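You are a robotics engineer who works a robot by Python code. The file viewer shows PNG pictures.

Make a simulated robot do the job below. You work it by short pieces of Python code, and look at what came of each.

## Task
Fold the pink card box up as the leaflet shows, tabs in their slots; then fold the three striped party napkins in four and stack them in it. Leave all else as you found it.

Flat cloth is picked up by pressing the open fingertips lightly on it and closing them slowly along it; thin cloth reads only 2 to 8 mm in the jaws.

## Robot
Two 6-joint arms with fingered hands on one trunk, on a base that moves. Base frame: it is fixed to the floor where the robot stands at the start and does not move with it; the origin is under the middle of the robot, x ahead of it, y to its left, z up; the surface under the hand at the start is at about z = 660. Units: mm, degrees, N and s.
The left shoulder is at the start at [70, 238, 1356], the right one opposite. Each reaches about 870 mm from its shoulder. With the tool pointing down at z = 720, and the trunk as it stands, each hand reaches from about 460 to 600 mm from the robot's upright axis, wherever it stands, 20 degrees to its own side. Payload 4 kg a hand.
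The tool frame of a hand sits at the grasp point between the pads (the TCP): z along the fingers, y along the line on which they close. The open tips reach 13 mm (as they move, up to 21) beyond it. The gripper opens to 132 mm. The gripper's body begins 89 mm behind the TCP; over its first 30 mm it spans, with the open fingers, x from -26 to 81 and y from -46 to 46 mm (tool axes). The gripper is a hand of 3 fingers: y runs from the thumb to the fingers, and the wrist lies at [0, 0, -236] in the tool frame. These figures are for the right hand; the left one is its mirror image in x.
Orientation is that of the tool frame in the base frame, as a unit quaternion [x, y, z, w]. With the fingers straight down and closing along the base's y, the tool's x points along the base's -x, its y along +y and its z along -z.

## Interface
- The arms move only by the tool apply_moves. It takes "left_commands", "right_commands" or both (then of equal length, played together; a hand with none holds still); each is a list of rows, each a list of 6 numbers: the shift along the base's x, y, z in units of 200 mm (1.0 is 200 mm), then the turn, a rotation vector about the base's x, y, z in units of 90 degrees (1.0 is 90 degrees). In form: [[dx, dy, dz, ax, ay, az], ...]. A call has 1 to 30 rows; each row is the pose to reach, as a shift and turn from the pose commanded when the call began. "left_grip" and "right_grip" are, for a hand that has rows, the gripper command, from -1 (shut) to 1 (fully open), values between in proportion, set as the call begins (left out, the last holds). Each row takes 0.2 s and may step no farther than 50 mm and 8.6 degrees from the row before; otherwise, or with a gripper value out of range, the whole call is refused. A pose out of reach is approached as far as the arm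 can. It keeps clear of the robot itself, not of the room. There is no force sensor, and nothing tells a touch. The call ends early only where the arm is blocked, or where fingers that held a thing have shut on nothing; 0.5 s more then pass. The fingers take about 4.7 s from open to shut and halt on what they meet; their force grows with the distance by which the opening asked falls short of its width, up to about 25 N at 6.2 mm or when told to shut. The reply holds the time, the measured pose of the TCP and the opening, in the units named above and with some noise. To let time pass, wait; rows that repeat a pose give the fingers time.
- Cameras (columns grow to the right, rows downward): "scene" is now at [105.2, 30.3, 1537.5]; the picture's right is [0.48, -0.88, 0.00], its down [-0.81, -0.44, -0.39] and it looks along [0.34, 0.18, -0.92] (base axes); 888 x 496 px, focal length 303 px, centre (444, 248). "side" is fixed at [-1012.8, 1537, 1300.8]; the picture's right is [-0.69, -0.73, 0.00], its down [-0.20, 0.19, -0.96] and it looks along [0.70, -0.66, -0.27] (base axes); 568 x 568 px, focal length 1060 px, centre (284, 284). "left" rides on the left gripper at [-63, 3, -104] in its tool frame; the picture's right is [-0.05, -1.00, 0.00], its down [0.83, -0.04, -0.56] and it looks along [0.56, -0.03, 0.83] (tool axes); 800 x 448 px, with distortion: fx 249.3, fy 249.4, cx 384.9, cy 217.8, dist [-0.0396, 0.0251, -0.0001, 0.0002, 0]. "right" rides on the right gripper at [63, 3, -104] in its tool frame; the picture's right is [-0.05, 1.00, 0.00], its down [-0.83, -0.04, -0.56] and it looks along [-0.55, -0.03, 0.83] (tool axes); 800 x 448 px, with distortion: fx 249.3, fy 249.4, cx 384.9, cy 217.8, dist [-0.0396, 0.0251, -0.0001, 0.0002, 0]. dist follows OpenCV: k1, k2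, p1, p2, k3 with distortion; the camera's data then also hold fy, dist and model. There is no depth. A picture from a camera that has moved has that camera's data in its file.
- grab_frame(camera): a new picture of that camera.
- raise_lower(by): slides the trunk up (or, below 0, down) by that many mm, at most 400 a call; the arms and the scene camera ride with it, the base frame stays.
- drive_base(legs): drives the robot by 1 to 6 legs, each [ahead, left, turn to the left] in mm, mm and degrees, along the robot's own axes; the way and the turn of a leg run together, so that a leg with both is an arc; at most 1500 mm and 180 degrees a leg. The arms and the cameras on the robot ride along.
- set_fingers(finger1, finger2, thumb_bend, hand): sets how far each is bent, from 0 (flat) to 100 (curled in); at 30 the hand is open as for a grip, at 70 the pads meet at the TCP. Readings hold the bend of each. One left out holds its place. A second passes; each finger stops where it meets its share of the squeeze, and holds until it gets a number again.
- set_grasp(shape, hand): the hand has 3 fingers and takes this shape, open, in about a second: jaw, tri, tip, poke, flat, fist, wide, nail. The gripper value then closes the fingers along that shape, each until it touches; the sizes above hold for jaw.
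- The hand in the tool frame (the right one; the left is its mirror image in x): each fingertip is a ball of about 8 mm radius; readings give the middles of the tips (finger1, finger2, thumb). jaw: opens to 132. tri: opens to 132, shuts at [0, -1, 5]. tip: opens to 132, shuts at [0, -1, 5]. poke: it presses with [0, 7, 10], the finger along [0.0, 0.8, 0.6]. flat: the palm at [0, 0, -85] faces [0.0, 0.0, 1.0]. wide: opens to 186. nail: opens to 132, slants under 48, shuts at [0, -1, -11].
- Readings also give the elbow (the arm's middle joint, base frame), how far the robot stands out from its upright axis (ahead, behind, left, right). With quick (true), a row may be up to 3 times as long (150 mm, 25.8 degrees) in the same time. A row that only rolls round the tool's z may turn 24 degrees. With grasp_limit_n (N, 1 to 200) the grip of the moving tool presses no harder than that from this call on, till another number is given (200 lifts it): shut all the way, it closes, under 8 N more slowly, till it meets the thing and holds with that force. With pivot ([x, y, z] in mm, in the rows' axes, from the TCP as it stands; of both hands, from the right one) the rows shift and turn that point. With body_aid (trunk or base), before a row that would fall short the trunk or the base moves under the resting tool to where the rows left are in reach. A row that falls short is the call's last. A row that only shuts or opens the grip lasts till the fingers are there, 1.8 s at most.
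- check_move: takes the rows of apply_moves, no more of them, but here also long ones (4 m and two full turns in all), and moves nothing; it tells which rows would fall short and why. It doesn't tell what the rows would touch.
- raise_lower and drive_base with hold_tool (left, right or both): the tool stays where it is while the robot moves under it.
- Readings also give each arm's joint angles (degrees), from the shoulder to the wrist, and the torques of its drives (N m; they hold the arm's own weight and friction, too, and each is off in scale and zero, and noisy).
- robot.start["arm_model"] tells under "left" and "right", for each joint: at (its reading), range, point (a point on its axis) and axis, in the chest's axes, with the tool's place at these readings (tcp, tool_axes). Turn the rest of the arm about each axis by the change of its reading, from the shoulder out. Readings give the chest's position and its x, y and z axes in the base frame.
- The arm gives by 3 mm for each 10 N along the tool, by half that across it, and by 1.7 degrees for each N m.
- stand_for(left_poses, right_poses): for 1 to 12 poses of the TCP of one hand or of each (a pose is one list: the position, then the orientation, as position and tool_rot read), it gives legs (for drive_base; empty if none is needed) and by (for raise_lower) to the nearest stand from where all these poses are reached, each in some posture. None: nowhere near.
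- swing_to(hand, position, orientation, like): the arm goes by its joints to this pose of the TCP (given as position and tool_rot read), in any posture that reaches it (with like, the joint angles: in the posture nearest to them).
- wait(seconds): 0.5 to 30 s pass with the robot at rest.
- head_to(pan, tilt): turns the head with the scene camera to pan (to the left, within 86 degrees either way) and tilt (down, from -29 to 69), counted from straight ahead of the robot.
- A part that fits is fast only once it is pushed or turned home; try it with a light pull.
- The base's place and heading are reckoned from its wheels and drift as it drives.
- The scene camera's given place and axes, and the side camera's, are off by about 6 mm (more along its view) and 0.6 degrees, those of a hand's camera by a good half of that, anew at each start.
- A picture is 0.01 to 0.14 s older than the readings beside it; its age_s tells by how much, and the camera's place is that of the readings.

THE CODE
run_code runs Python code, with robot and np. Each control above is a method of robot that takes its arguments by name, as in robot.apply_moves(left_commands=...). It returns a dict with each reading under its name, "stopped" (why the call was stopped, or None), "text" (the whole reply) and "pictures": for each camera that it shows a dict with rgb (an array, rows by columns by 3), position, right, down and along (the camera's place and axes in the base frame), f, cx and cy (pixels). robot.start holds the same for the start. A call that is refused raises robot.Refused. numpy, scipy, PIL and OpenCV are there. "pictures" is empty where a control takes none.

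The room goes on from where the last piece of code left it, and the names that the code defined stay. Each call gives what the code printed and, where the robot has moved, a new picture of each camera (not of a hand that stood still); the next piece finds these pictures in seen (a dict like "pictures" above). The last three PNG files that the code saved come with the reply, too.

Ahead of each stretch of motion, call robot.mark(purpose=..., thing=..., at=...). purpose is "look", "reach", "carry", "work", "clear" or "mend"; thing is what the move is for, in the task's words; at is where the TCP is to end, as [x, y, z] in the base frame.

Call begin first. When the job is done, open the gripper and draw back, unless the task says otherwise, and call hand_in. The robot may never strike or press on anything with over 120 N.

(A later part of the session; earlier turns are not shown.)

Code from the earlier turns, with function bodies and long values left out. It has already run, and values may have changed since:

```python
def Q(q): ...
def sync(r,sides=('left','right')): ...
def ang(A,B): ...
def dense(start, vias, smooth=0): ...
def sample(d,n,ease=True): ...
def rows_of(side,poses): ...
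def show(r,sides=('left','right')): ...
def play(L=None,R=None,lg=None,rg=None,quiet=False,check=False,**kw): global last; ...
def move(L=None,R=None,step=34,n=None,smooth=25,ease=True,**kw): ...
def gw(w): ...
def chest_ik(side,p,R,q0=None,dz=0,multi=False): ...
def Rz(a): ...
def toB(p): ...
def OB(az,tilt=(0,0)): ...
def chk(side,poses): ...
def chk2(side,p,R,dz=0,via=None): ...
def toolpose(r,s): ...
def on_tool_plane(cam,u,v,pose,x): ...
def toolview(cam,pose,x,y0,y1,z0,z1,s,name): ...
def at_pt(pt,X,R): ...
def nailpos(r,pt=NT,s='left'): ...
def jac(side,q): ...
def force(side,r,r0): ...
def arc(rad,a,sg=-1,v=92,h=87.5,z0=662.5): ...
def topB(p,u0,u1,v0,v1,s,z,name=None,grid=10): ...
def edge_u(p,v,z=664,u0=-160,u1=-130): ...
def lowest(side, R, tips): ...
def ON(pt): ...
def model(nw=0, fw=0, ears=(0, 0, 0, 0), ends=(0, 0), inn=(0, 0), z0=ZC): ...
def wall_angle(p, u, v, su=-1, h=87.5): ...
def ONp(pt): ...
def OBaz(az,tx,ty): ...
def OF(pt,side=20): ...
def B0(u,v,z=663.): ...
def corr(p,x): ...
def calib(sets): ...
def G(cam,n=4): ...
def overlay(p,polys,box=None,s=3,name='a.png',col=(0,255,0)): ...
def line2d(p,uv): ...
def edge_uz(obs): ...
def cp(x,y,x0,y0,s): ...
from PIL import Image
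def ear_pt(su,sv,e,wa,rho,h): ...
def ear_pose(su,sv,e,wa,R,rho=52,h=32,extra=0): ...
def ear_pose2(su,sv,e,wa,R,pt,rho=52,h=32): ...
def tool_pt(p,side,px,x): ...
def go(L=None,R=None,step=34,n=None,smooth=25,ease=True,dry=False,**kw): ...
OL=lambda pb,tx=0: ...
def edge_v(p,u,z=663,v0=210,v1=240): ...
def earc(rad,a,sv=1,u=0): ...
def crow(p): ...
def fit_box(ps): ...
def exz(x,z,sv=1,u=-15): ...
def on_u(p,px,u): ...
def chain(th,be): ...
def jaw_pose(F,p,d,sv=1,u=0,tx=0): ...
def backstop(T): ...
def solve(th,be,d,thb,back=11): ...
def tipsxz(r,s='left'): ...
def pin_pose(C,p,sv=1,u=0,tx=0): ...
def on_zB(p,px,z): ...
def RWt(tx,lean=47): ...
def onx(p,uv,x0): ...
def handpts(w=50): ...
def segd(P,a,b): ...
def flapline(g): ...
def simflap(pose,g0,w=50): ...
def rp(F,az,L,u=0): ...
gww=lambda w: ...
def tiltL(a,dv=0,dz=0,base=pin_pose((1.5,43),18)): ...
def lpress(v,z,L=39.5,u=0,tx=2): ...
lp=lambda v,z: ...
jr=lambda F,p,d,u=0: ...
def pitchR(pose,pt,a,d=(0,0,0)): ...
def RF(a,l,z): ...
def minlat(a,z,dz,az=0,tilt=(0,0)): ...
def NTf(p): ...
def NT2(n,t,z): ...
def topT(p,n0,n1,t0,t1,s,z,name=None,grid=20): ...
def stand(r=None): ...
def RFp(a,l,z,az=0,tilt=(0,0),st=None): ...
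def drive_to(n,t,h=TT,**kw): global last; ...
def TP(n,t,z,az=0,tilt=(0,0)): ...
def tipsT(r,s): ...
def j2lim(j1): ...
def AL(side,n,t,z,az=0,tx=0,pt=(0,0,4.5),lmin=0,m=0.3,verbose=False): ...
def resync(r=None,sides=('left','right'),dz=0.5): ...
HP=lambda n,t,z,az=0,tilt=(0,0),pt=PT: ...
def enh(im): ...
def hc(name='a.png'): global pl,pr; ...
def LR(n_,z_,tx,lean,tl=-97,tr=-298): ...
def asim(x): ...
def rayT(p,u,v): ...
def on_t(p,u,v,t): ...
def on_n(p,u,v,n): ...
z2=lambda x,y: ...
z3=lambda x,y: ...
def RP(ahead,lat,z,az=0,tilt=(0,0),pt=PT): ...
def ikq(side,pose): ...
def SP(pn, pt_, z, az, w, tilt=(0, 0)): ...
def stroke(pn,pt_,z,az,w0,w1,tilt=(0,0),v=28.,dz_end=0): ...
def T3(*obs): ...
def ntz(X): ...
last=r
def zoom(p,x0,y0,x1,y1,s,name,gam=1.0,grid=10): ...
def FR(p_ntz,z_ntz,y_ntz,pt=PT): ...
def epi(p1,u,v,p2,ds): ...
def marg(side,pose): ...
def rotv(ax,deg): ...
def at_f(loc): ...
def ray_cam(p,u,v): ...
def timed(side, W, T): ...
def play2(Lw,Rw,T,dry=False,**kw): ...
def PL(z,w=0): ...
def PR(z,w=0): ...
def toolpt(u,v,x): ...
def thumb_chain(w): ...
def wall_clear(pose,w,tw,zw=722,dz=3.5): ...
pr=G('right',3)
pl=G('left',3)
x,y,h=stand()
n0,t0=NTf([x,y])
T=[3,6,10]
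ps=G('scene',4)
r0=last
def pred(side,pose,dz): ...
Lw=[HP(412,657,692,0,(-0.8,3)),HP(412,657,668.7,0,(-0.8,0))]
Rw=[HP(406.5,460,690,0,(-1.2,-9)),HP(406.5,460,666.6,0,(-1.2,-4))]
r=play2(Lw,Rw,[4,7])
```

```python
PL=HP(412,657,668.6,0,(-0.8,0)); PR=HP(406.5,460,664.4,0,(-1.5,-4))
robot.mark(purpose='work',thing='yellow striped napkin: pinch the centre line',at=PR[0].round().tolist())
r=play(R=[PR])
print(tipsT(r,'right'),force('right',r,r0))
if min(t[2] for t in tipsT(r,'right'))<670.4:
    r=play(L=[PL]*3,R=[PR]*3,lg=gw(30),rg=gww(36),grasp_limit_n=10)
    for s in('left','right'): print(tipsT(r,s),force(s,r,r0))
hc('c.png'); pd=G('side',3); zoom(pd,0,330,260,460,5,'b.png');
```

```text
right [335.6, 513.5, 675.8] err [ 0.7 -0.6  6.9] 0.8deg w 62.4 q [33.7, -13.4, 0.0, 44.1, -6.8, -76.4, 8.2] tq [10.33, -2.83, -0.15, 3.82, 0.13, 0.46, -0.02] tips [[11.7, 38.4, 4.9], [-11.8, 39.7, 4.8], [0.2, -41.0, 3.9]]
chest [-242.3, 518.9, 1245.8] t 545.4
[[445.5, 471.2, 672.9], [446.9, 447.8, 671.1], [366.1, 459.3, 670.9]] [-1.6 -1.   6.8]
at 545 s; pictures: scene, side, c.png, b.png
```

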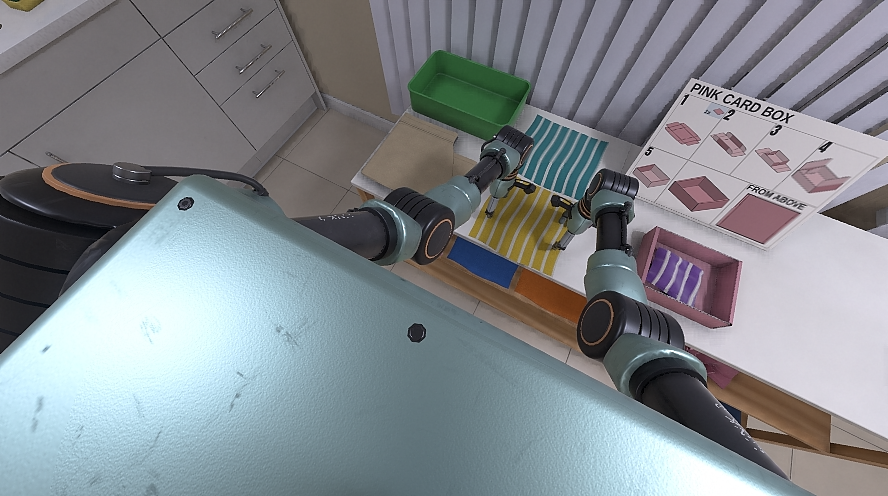

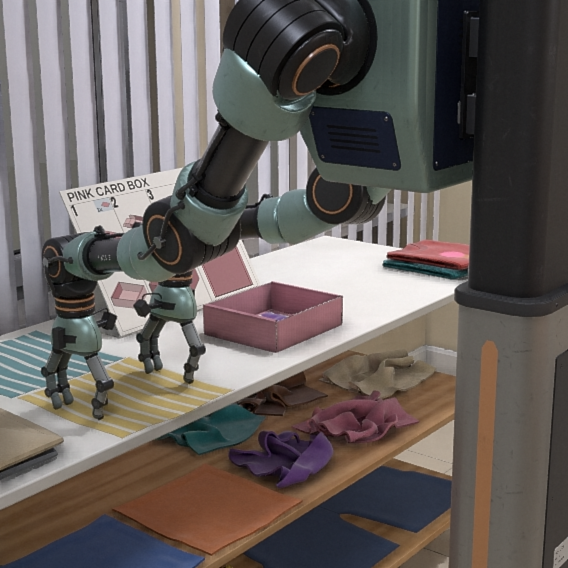

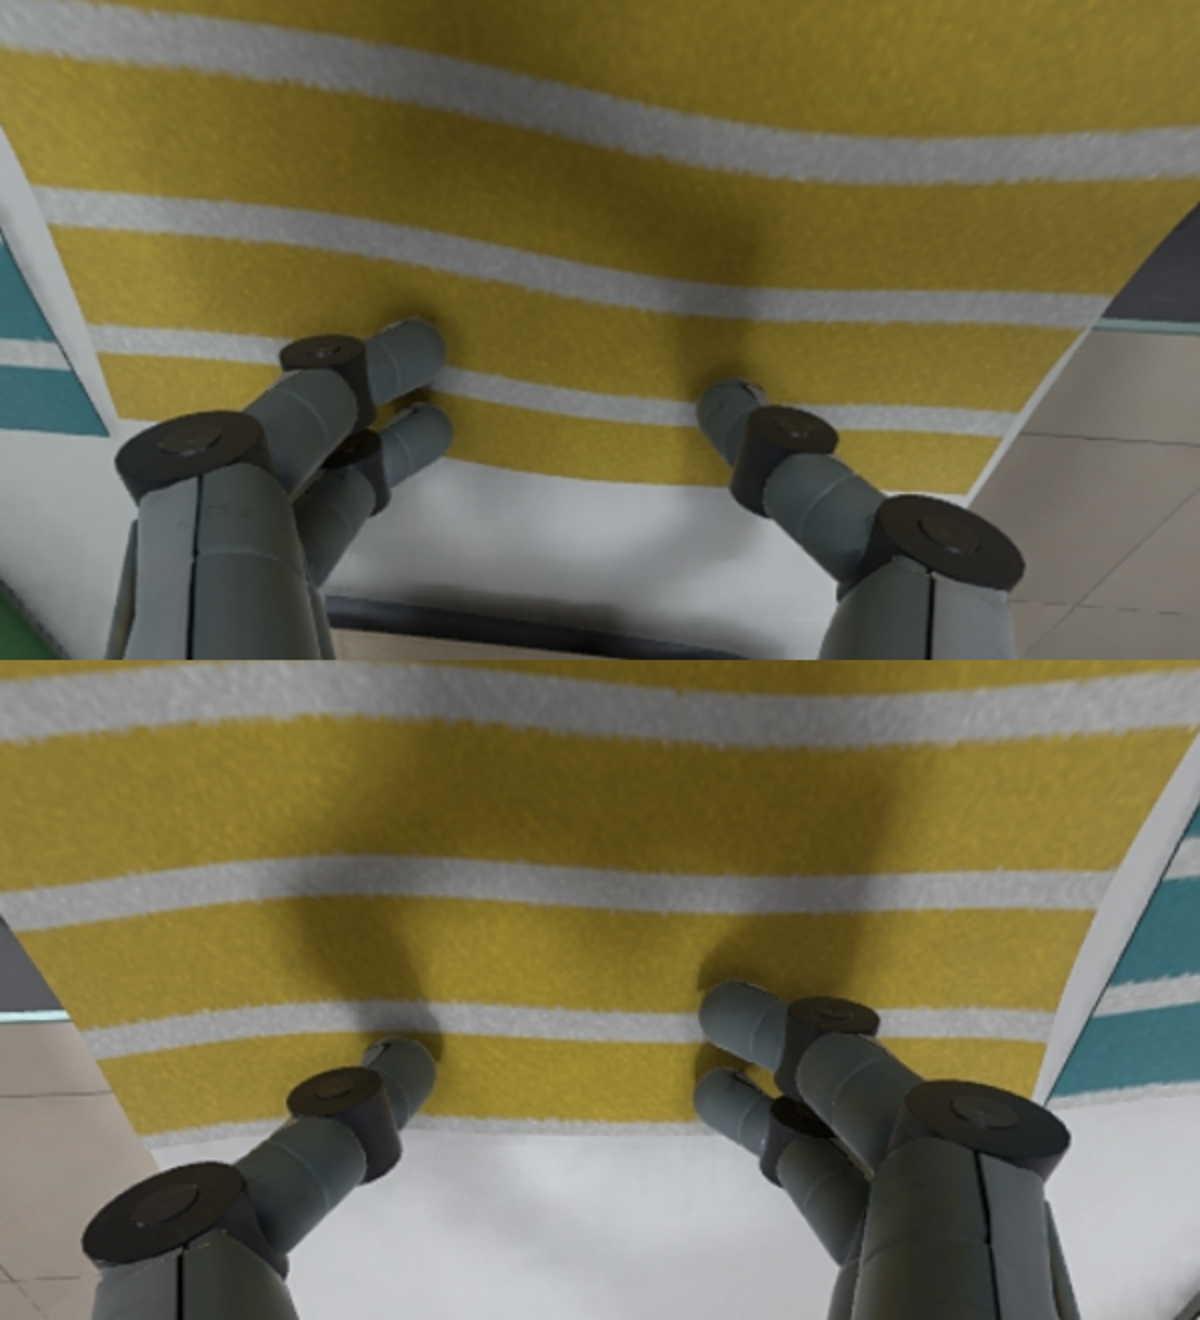

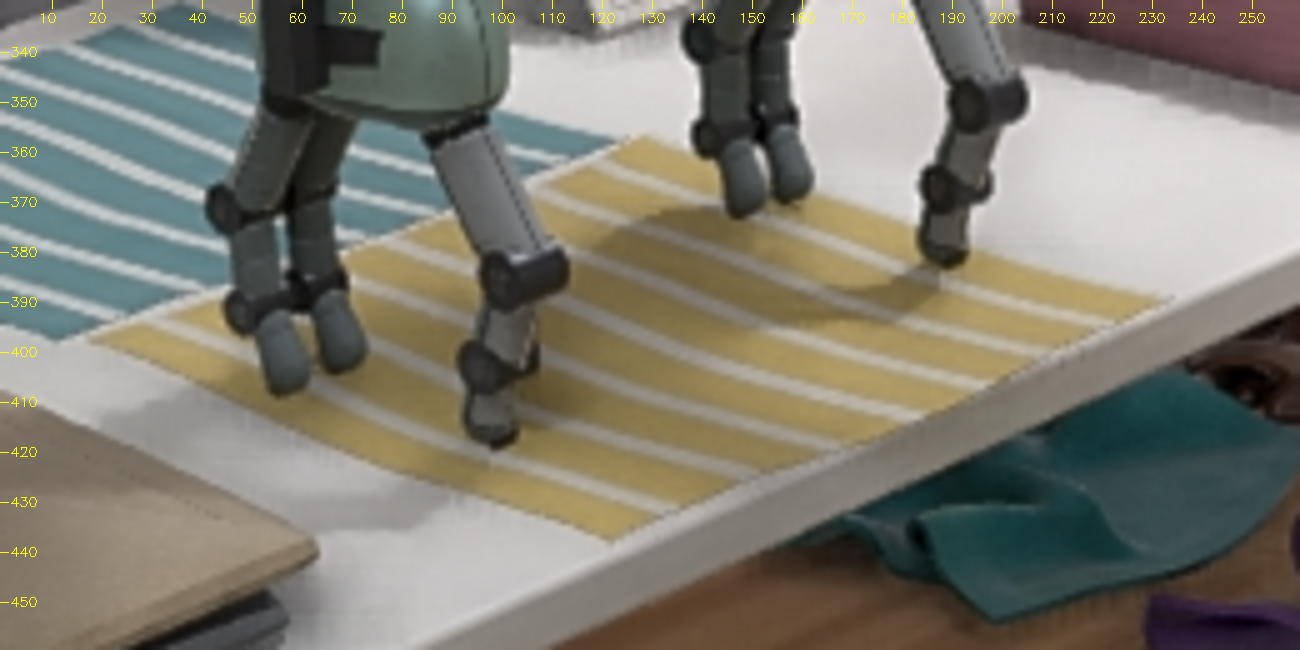

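```python
PR=HP(406.5,460,665.3,0,(-0.9,-4))
r=play(L=[PL]*3,R=[PR]*3,lg=gw(30),rg=gww(36),grasp_limit_n=10)
for s in('left','right'): print(tipsT(r,s),force(s,r,r0))
hc('c.png'); pd=G('side',3); zoom(pd,0,330,260,460,5,'b.png');
```

```text
left [312.5, 709.1, 672.3] err [ 1.  -1.  -0.8] 0.8deg w 27.8 q [35.0, -12.8, 0.0, 41.7, -11.0, -76.2, 10.7] tq [16.62, -3.53, 0.46, 3.89, -0.03, -0.01, -0.07] tips [[-12.6, 16.2, 3.1], [12.3, 16.9, 3.3], [-0.1, -15.9, 0.6]]
right [335.7, 513.8, 674.5] err [ 0.8 -0.3  4.7] 1.2deg w 30.8 q [33.9, -13.2, 0.0, 43.7, -6.2, -76.6, 8.0] tq [10.96, -3.83, 0.01, 4.82, 0.03, -0.28, -0.03] tips [[12.1, 19.4, 2.8], [-12.6, 20.7, 2.5], [-0.1, -18.0, 1.1]]
chest [-240.8, 519.1, 1245.4] t 546.5
[[429.1, 643.4, 669.6], [429.6, 668.3, 669.4], [396.9, 655.6, 671.3]] [0.5 0.4 0.4]
[[426.5, 471.7, 673.1], [428.0, 447.0, 671.3], [389.2, 459.1, 673.1]] [ 2.  -0.9  1. ]
at 547 s; pictures: scene, right, left, side, c.png, b.png
```

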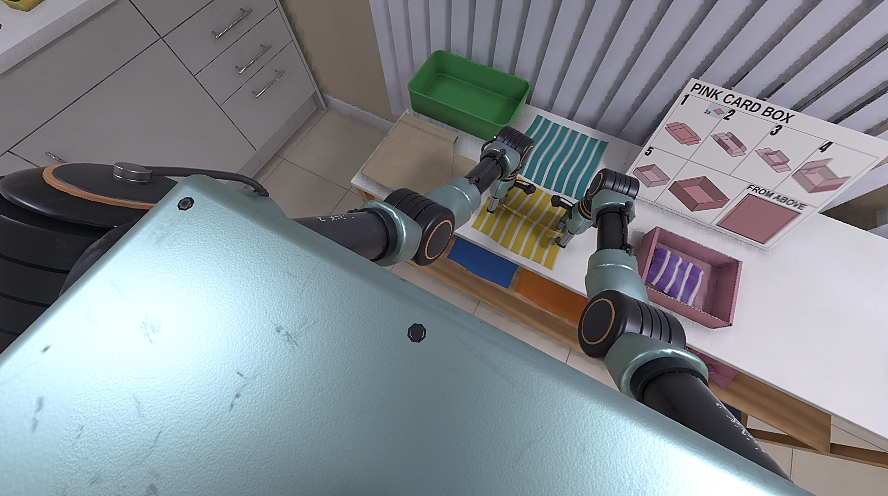

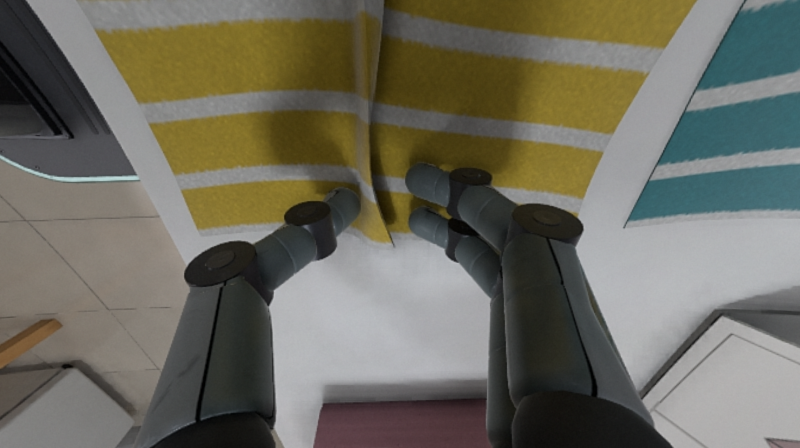

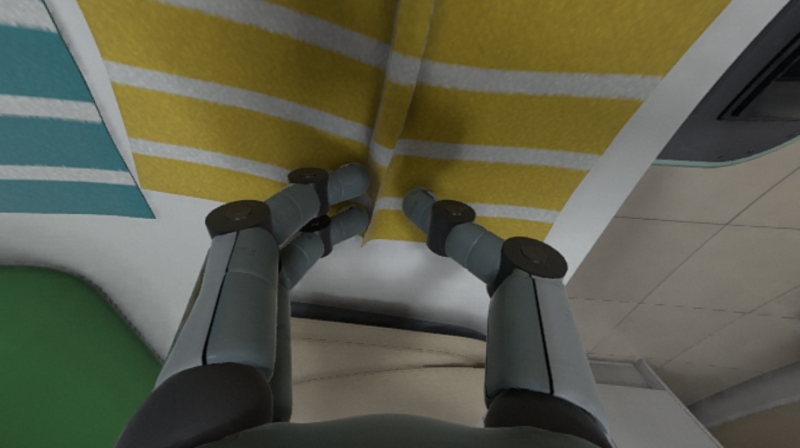

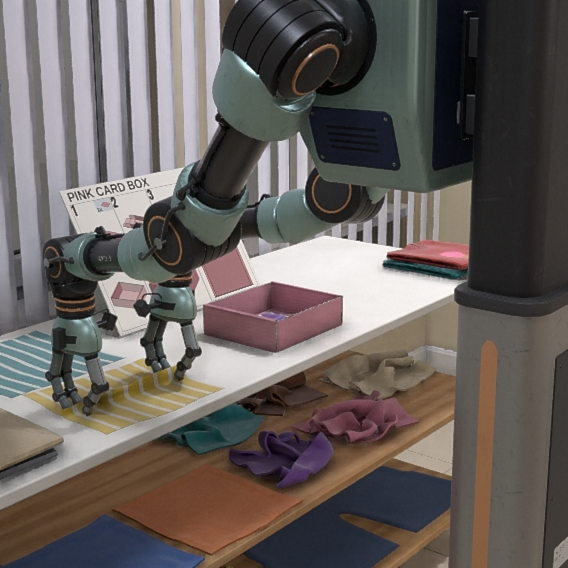

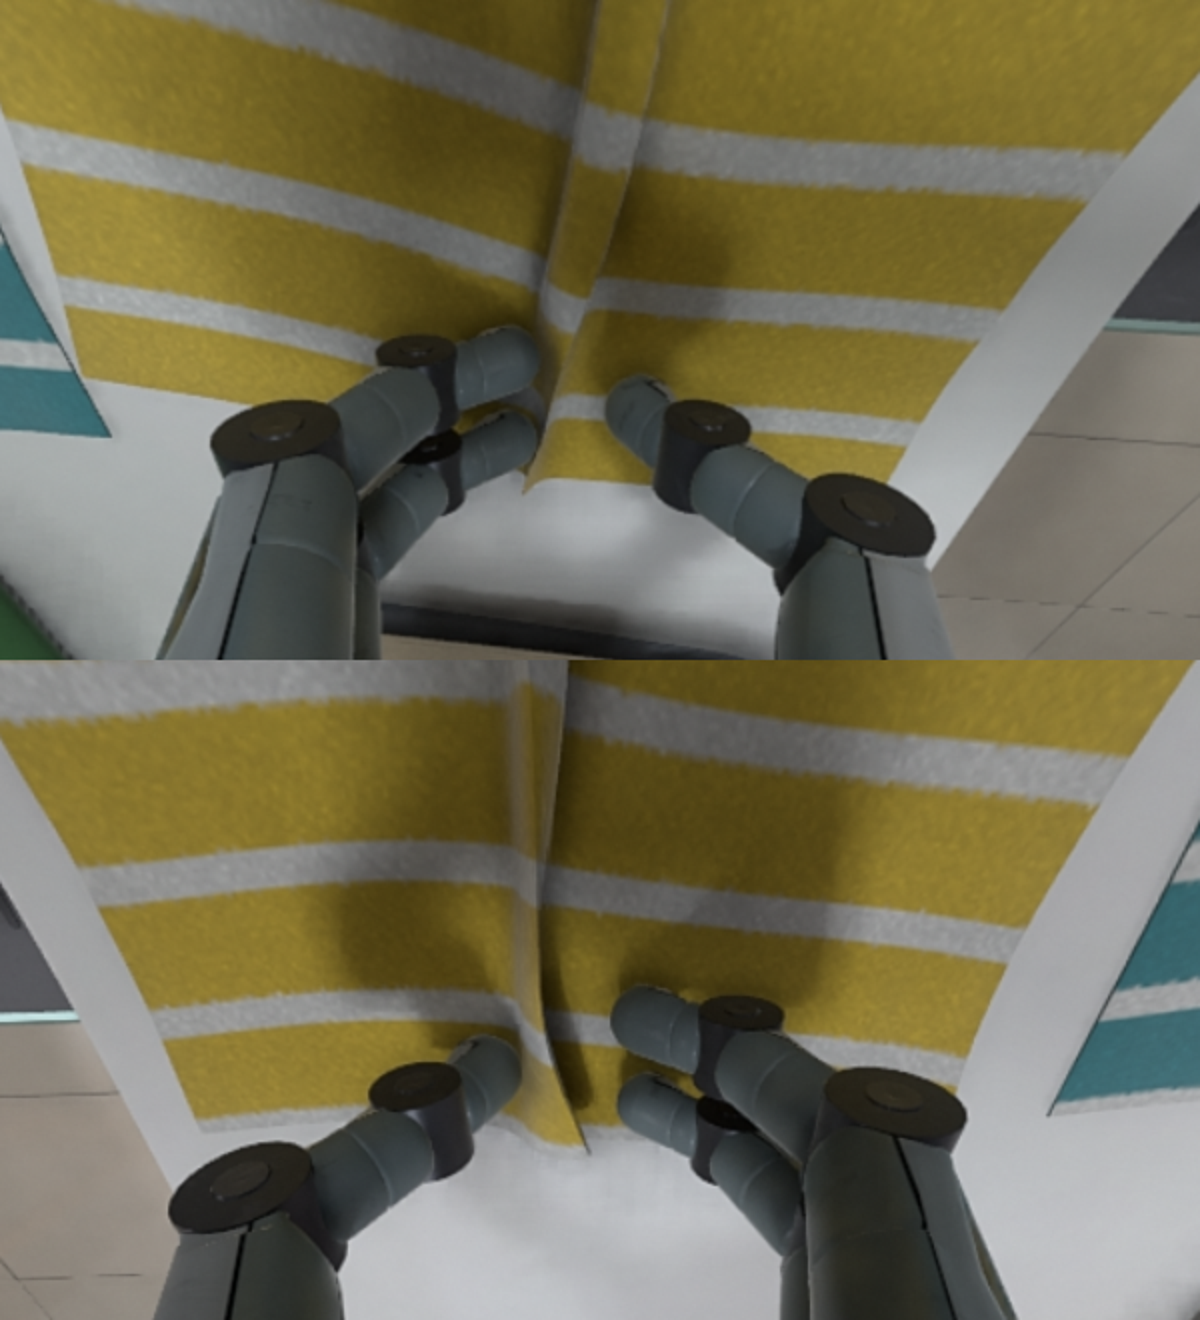

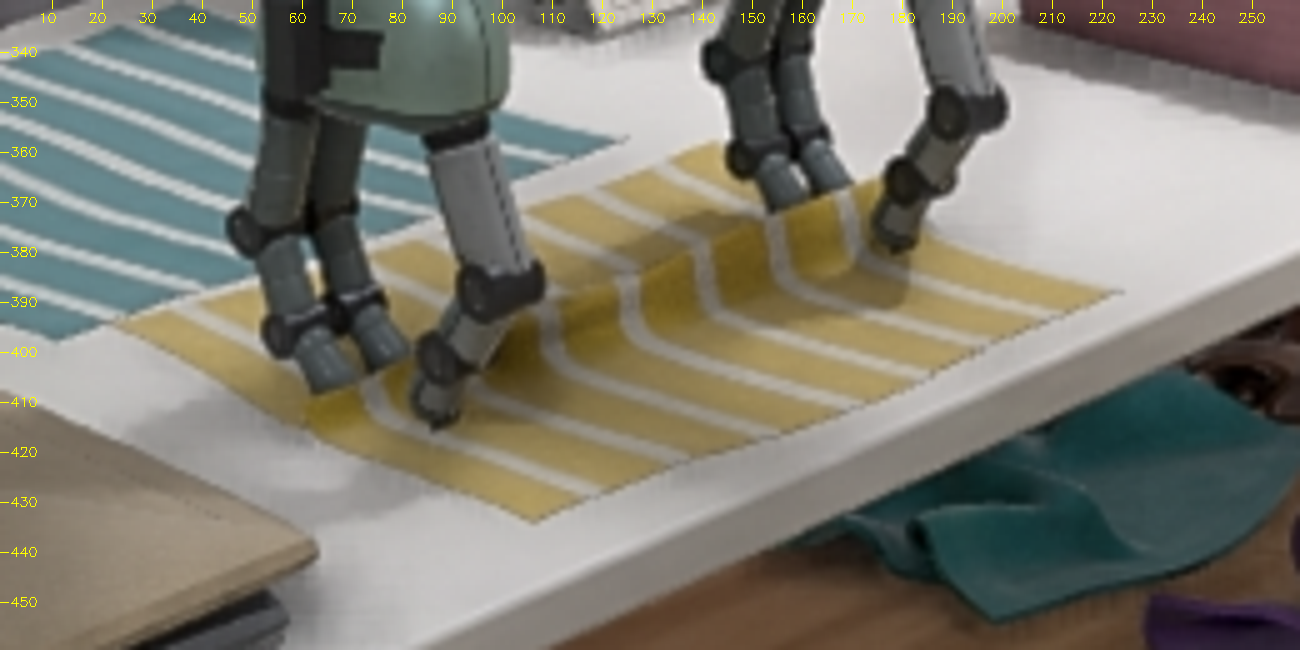

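```python
Image.fromarray(np.hstack([topT(pl,280,560,570,710,4,662,None,10),topT(pr,280,560,410,550,4,662,None,10)])).save('a.png')
# crest ends
print('left end',ntz(T3((pl,363,246),(pd,61,409))[0]))
print('right end',ntz(T3((pr,394,246),(pd,177,365.5))[0]))
ps=G('scene',4); Image.fromarray(topT(ps,280,560,410,710,4,662,None,10)).save('b.png')
```

```text
left end [424.5 683.9 672. ]
right end [412.2 437.8 675.2]
at 547 s; pictures: a.png, b.png
```

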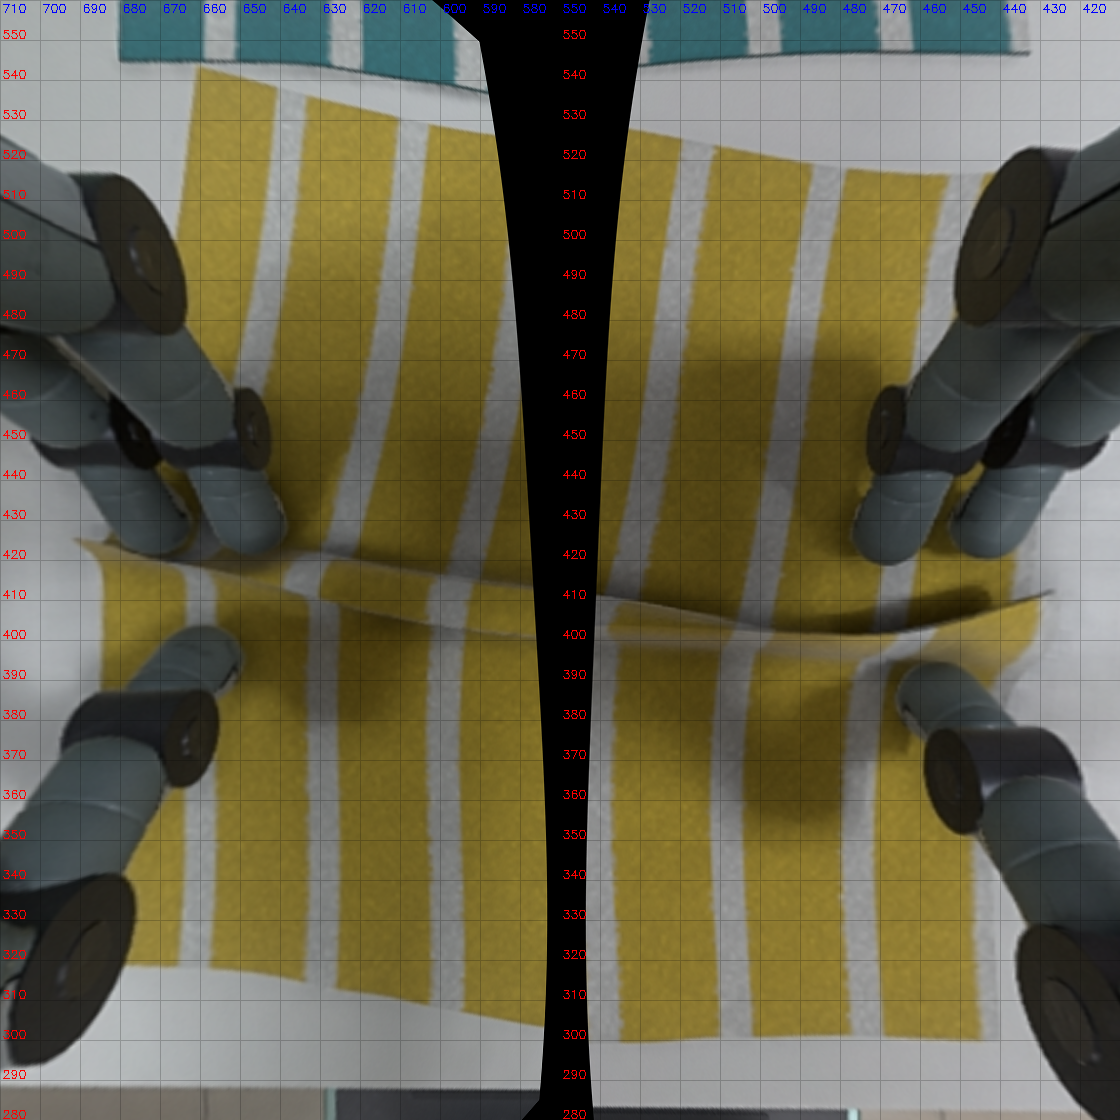

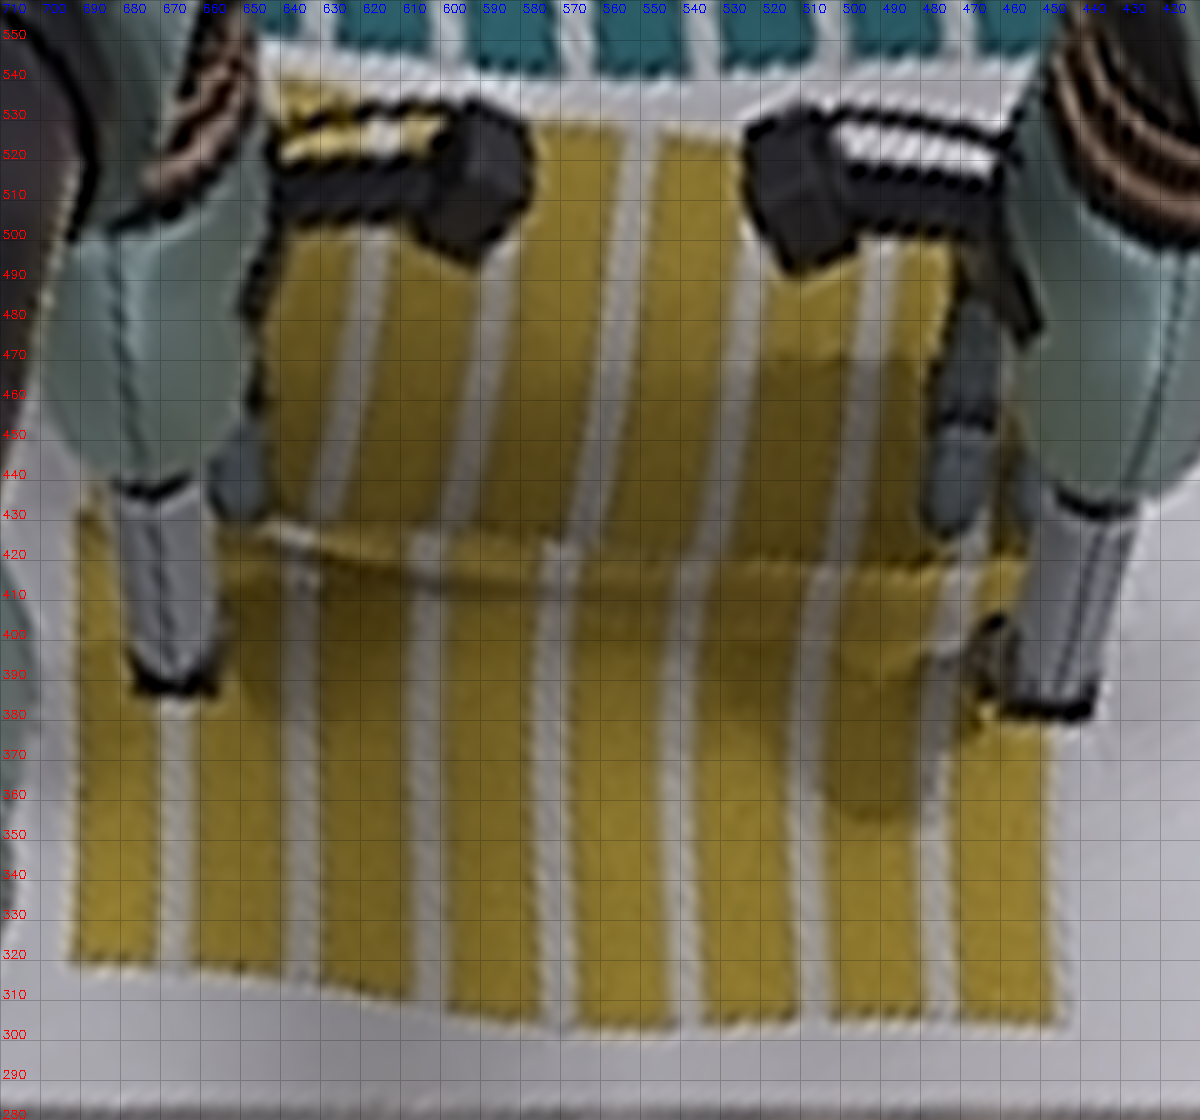

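```python
W=[HP(417,657,670.0,0,(-5,1)),HP(425.5,657,670.3,0,(-6,1)),HP(425.5,657,667.0,0,(0.3,0))]
print([marg('left',w) for w in W])
robot.mark(purpose='mend',thing='yellow striped napkin: set the left fingers on again',at=W[-1][0].round().tolist())
r=play2(W,None,[2,5,8],lg=gw(46))
print(tipsT(r,'left'),force('left',r,r0))
pl=G('left',3); Image.fromarray(topT(pl,280,560,570,710,4,662,None,10)).save('a.png')
```

```text
[(0.0, -0.2, [32.0, -13.0, 0.0, 47.0, -11.0, -75.0, 9.0]), (0.0, 0.4, [33.0, -12.0, 0.0, 45.0, -11.0, -73.0, 9.0]), (0.0, 4.9, [44.0, -12.0, 0.0, 26.0, -9.0, -71.0, 11.0])]
left [326.2, 710.5, 674.2] err [ 1.2 -1.6  2.7] 0.8deg w 46.2 q [42.5, -12.1, 0.0, 29.0, -9.3, -72.0, 11.9] tq [13.43, -2.18, 0.5, 2.49, 0.12, 0.02, 0.01] tips [[-11.9, 29.2, 5.4], [12.1, 28.4, 3.4], [0.3, -33.4, 4.4]]
chest [-242.5, 518.8, 1245.7] t 549.3
[[455.8, 643.6, 668.9], [454.8, 667.6, 670.9], [393.1, 655.2, 669.7]] [-0.5 -0.3  7.4]
at 550 s; pictures: scene, right, left, side, a.png
```

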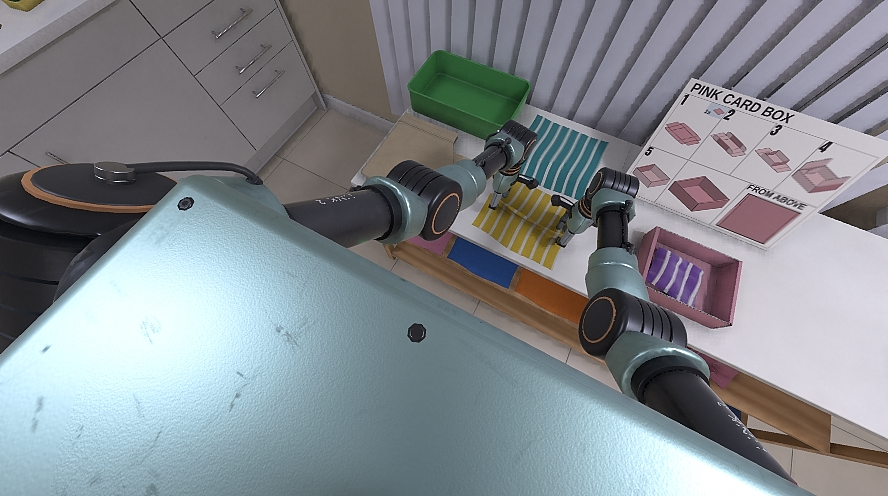

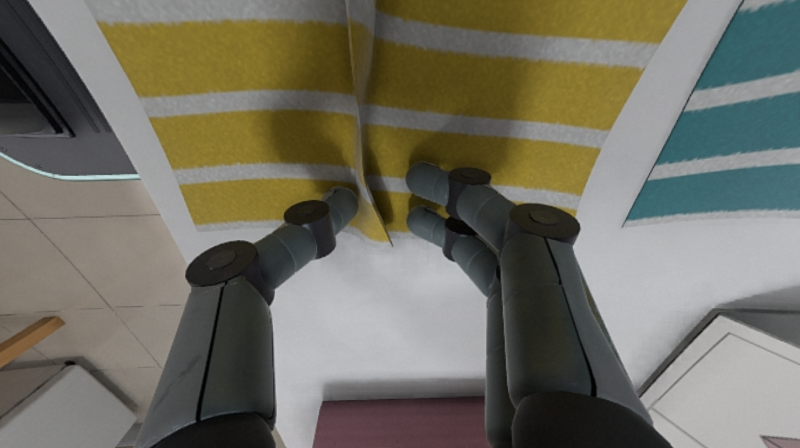

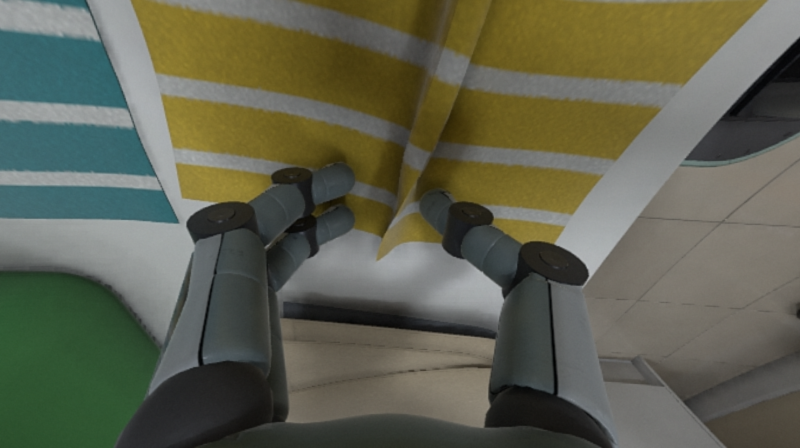

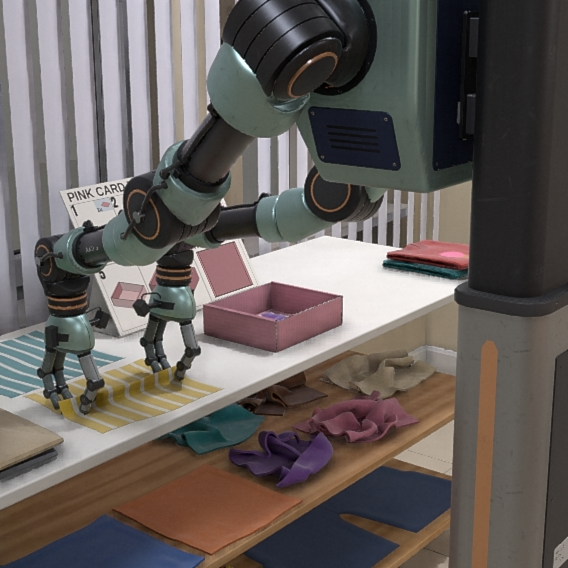

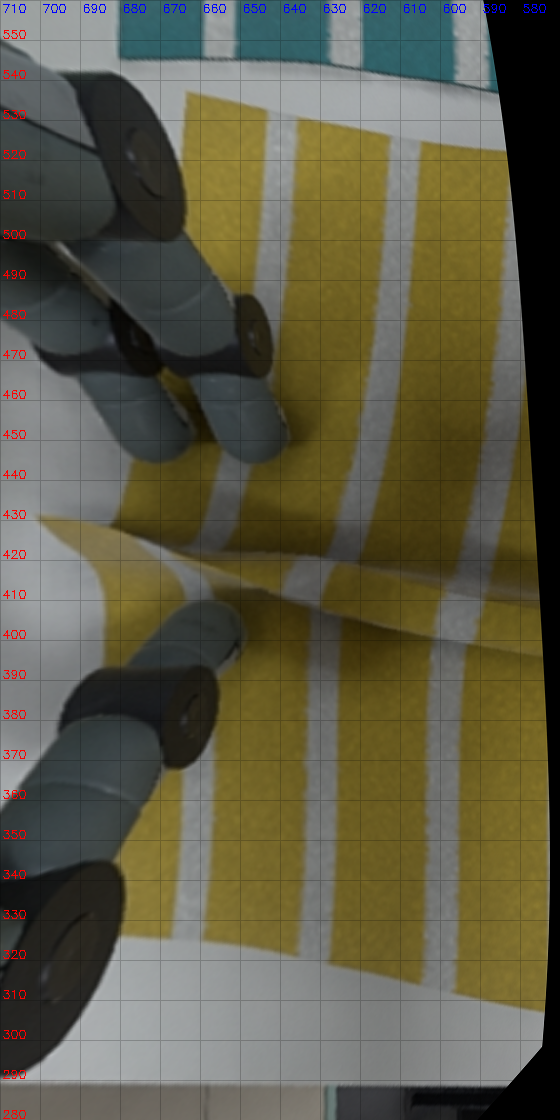

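```python
Lw=[HP(420,657,666.8,0,(-0.5,0)),HP(414,657,666.8,0,(-1,0))]
Rw=[HP(406.5,460,664.3,0,(-2,-4.5)),HP(407,460,664.3,0,(-2,-4.5))]
print([marg('left',w) for w in Lw],[marg('right',w) for w in Rw])
robot.mark(purpose='work',thing='yellow striped napkin: pinch the centre line',at=Rw[-1][0].round().tolist())
r=play2(Lw,Rw,[4,9],lg=-1,rg=-1,grasp_limit_n=10)
for s in('left','right'): print(tipsT(r,s),force(s,r,r0))
hc('c.png'); pd=G('side',3); zoom(pd,0,330,260,460,5,'b.png');
Image.fromarray(np.hstack([topT(pl,280,560,570,710,4,662,None,10),topT(pr,280,560,410,550,4,662,None,10)])).save('a.png')
```

```text
[(0.0, 3.4, [40.0, -12.0, 0.0, 32.0, -10.0, -73.0, 11.0]), (0.0, 2.0, [37.0, -12.0, 0.0, 38.0, -10.0, -75.0, 10.0])] [(0.0, -0.1, [34.0, -13.0, 0.0, 41.0, -7.0, -74.0, 9.0]), (0.0, 0.0, [34.0, -13.0, 0.0, 41.0, -7.0, -74.0, 9.0])]
left [314.2, 709.5, 672.3] err [ 0.7 -0.9  1. ] 1.0deg w 7.6 q [35.5, -12.8, 0.0, 40.8, -11.2, -75.5, 11.1] tq [15.22, -3.27, 0.48, 2.71, -0.04, -0.21, -0.01] tips [[-12.3, 6.2, 2.9], [12.6, 5.7, 2.9], [0.3, -7.4, 0.9]]
right [335.9, 513.8, 674.6] err [ 0.6 -0.3  5.8] 0.8deg w 5.4 q [32.9, -13.2, 0.0, 45.2, -6.2, -76.1, 7.9] tq [10.85, -3.08, -0.16, 4.39, -0.07, -0.21, -0.03] tips [[12.7, 6.5, 4.3], [-11.9, 7.4, 3.2], [-0.3, -7.3, 1.8]]
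chest [-241.6, 518.8, 1245.7] t 552.0
[[420.9, 643.8, 669.5], [420.1, 668.7, 669.6], [407.1, 656.2, 671.2]] [1.2 0.3 2.7]
[[413.9, 472.3, 671.7], [414.9, 447.7, 670.6], [400.1, 459.1, 672.5]] [ 1.4 -0.2  2.2]
at 552 s; pictures: scene, right, left, side, c.png, b.png, a.png
```

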